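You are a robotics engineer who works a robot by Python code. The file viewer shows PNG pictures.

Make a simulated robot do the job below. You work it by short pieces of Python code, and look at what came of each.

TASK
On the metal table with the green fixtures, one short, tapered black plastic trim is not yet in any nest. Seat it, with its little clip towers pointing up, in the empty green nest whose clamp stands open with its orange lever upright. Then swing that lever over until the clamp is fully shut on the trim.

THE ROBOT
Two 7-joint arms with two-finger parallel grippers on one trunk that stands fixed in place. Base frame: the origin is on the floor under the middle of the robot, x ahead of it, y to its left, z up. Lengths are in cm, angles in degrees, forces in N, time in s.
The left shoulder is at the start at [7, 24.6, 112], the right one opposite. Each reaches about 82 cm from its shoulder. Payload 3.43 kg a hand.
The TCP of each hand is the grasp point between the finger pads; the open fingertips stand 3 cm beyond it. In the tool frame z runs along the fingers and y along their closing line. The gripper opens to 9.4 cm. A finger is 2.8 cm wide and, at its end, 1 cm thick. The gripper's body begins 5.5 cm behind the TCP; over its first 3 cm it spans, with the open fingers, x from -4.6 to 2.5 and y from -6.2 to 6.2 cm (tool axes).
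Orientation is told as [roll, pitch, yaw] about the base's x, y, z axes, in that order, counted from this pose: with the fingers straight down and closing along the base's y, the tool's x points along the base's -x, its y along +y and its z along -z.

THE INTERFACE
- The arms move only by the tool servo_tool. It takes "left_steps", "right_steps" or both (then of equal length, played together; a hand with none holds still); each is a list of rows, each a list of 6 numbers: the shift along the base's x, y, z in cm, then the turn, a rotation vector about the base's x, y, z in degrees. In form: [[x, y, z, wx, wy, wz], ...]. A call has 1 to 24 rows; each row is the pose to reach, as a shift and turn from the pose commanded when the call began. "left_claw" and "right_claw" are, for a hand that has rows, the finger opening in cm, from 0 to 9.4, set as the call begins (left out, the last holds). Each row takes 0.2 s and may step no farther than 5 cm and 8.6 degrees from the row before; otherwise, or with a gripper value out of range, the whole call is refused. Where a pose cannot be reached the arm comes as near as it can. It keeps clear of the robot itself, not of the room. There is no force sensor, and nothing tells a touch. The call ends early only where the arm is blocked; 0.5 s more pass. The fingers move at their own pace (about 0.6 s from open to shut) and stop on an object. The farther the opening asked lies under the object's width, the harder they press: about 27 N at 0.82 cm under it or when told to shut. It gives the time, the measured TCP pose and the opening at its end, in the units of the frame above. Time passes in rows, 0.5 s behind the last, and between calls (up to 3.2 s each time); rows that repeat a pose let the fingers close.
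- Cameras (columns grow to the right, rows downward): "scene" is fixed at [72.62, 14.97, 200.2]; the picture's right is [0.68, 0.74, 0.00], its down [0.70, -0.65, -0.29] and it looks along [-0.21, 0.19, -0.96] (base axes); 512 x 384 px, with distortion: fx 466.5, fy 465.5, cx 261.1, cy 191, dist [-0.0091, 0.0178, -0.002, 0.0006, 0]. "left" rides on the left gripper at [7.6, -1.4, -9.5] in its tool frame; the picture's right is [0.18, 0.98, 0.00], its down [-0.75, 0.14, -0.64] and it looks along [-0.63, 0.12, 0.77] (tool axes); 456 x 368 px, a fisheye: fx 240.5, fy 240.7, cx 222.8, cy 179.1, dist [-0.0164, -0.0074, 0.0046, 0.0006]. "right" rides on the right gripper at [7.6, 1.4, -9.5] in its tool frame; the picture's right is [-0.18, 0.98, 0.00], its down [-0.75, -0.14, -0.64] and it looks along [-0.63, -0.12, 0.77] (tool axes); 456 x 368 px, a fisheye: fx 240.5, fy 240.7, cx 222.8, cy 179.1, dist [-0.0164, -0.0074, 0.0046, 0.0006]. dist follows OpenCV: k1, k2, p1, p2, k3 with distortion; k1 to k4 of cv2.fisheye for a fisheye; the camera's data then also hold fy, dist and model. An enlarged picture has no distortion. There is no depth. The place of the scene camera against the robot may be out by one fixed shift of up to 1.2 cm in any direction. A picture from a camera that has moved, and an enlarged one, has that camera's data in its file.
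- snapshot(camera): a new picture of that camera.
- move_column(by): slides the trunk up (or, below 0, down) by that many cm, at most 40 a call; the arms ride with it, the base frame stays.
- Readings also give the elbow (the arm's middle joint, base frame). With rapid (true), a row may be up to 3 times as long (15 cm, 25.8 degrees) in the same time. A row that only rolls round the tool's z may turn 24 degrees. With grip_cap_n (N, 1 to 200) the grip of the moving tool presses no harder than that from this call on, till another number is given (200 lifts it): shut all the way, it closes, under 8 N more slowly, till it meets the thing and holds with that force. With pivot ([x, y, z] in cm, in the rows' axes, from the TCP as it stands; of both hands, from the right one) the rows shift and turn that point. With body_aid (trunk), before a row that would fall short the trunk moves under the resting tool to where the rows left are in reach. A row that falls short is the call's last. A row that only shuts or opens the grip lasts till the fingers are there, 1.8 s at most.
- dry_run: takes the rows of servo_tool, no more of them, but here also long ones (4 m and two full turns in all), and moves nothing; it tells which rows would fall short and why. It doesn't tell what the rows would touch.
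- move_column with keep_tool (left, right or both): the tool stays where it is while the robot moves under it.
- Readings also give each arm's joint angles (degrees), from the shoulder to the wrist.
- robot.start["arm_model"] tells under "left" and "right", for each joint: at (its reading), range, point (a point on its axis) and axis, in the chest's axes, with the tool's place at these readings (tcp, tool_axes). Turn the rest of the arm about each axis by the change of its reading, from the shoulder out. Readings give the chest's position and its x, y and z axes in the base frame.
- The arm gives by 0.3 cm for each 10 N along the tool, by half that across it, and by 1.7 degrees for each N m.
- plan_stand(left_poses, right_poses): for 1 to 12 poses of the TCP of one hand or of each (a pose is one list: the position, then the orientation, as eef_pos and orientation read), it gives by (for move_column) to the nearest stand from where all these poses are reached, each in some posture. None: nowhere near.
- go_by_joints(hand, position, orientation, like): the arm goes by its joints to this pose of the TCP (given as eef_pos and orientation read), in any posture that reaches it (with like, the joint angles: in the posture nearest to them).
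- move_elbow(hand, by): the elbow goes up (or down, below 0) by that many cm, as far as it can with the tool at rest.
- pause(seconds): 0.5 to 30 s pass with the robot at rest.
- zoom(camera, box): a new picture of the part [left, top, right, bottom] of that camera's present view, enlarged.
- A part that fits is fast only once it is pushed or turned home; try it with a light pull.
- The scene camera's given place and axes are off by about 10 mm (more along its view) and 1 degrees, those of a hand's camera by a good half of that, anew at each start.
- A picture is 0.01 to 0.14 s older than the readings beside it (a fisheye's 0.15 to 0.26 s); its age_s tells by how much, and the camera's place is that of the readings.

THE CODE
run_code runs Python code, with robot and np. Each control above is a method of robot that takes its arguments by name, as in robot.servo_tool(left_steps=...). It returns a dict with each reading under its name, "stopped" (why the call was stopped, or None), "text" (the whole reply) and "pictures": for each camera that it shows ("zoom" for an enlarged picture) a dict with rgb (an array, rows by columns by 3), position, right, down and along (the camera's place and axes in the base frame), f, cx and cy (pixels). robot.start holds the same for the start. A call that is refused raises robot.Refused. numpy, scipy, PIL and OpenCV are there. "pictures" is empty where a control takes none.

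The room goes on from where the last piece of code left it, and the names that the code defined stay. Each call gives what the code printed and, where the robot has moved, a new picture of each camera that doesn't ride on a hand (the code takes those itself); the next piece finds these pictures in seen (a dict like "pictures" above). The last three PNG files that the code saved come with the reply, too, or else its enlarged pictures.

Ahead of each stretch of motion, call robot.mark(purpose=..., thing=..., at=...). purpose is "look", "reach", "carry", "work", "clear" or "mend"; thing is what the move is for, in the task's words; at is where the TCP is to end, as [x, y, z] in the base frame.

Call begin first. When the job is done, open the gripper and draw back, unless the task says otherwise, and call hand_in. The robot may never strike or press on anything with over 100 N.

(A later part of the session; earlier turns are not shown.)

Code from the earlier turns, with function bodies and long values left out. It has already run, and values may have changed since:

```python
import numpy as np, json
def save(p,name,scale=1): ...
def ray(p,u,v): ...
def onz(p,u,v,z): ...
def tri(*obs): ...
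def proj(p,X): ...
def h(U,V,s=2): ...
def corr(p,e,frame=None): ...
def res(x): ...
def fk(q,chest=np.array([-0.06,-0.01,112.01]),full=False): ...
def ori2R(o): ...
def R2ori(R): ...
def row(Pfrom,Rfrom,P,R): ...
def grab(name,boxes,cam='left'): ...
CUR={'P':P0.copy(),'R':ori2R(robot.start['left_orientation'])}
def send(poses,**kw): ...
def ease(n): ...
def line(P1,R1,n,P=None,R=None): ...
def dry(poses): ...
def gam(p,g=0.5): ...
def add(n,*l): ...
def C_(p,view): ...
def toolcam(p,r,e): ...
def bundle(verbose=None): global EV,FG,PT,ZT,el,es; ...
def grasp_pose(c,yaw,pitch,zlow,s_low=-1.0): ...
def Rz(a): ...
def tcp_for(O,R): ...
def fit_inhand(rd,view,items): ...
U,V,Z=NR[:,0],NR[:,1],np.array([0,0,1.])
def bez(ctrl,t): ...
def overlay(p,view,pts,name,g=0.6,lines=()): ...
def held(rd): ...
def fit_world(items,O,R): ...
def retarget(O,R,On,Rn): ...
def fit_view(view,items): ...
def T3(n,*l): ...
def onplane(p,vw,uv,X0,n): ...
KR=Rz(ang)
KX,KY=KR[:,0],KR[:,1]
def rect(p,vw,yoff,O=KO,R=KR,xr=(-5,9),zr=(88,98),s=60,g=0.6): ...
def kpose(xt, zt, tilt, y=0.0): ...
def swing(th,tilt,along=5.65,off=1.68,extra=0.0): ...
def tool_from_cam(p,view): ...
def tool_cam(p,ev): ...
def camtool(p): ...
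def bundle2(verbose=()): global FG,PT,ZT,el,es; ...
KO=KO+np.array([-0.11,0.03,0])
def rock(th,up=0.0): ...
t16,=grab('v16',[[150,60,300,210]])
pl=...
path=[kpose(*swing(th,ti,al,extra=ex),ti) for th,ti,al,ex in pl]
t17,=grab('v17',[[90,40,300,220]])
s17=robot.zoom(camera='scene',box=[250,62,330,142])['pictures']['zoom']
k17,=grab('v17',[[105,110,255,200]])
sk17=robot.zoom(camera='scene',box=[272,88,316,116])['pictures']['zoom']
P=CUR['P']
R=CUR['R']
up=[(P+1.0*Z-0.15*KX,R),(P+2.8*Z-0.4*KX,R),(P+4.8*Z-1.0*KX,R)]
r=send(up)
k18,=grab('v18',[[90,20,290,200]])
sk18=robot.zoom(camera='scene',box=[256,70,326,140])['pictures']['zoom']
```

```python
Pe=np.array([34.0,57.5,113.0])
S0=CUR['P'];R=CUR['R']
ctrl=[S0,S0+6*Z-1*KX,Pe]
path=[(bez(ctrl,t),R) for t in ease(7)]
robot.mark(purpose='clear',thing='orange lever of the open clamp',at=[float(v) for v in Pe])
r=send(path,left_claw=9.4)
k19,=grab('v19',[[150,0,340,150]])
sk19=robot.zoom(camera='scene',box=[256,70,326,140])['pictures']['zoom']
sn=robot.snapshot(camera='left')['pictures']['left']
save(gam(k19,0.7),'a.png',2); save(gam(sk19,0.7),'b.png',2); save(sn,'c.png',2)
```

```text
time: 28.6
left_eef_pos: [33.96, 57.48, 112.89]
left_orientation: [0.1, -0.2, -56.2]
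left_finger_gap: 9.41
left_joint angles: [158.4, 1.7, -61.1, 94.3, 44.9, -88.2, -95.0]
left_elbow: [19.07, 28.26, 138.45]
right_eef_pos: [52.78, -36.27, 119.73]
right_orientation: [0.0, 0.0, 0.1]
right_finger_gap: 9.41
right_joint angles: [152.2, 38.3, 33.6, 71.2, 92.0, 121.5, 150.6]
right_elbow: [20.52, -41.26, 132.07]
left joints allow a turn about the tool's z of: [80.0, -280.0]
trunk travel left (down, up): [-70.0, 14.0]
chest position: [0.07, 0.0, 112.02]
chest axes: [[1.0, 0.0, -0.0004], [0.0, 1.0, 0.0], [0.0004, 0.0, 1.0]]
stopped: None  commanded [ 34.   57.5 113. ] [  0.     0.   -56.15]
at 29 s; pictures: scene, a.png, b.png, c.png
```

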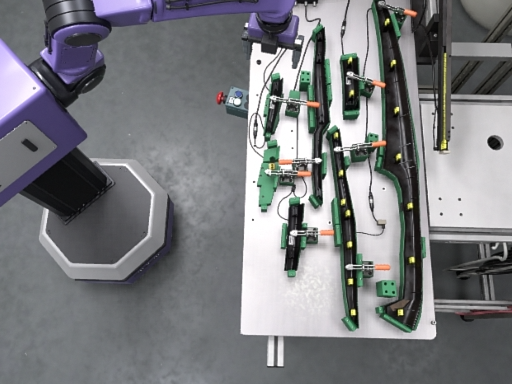

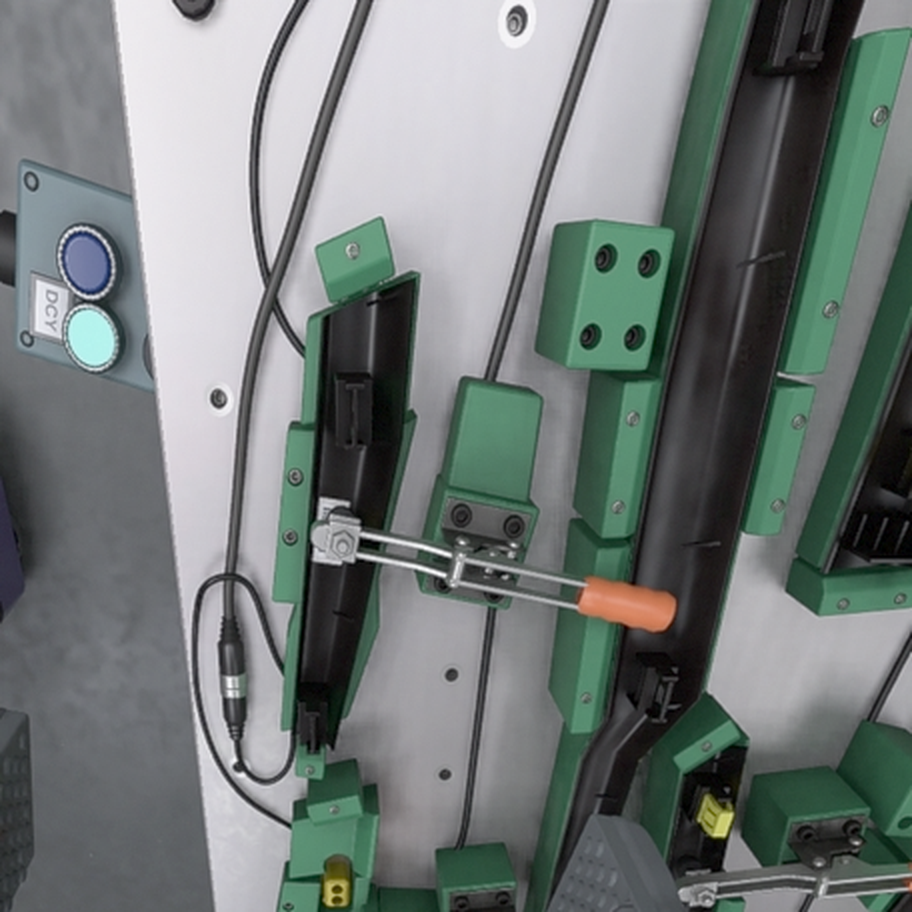

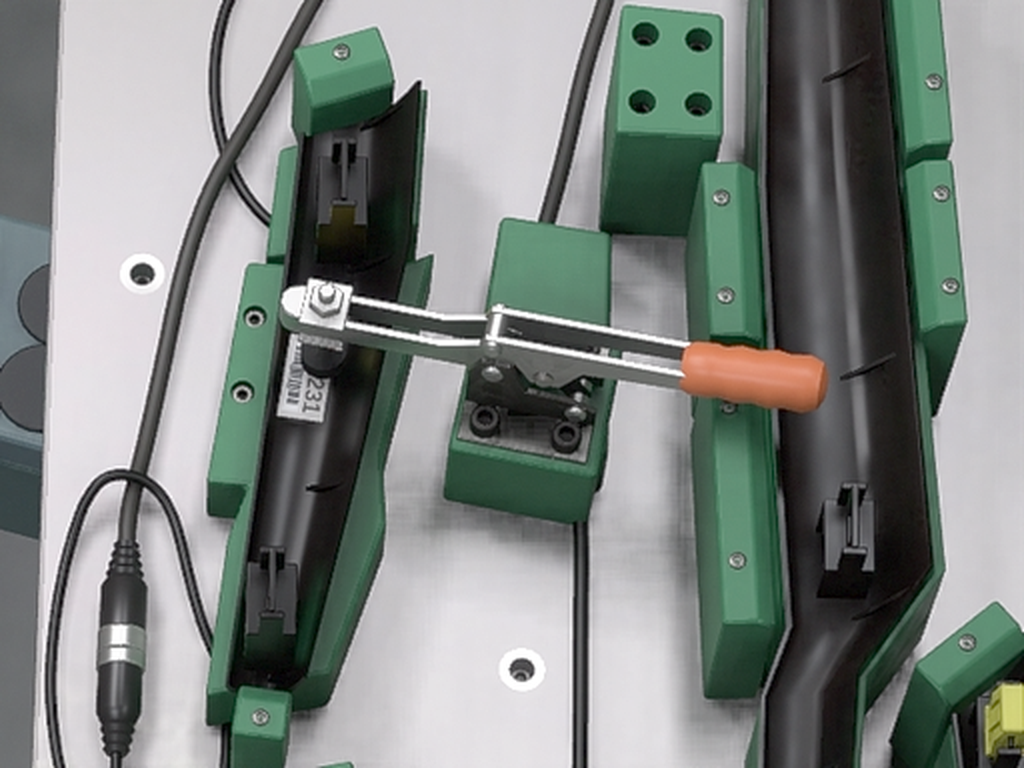

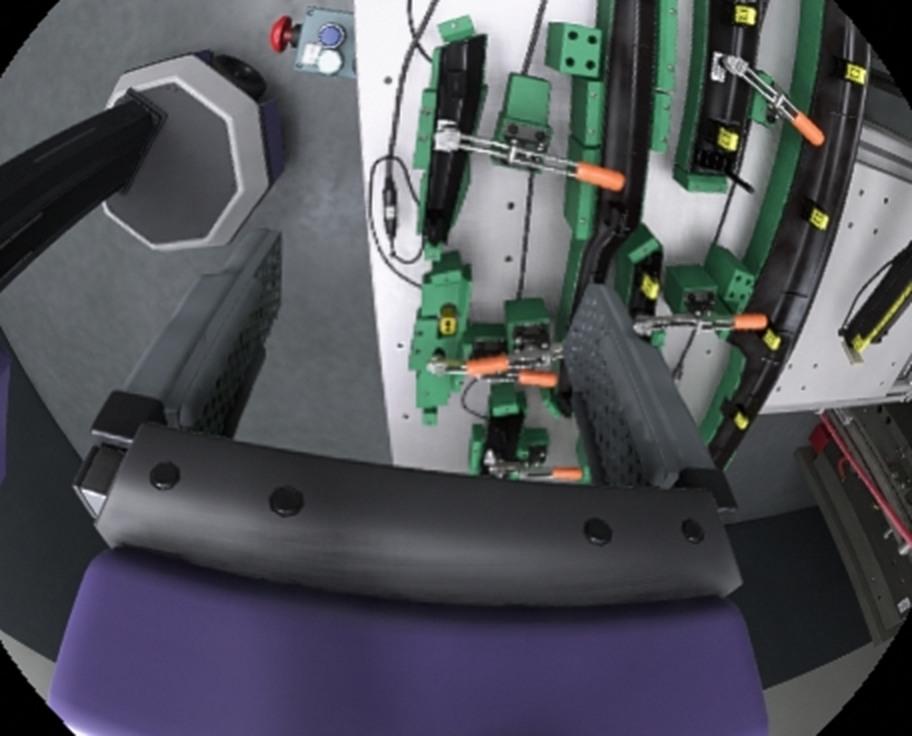

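Request:
hand_in()

```text
Handed in.
```

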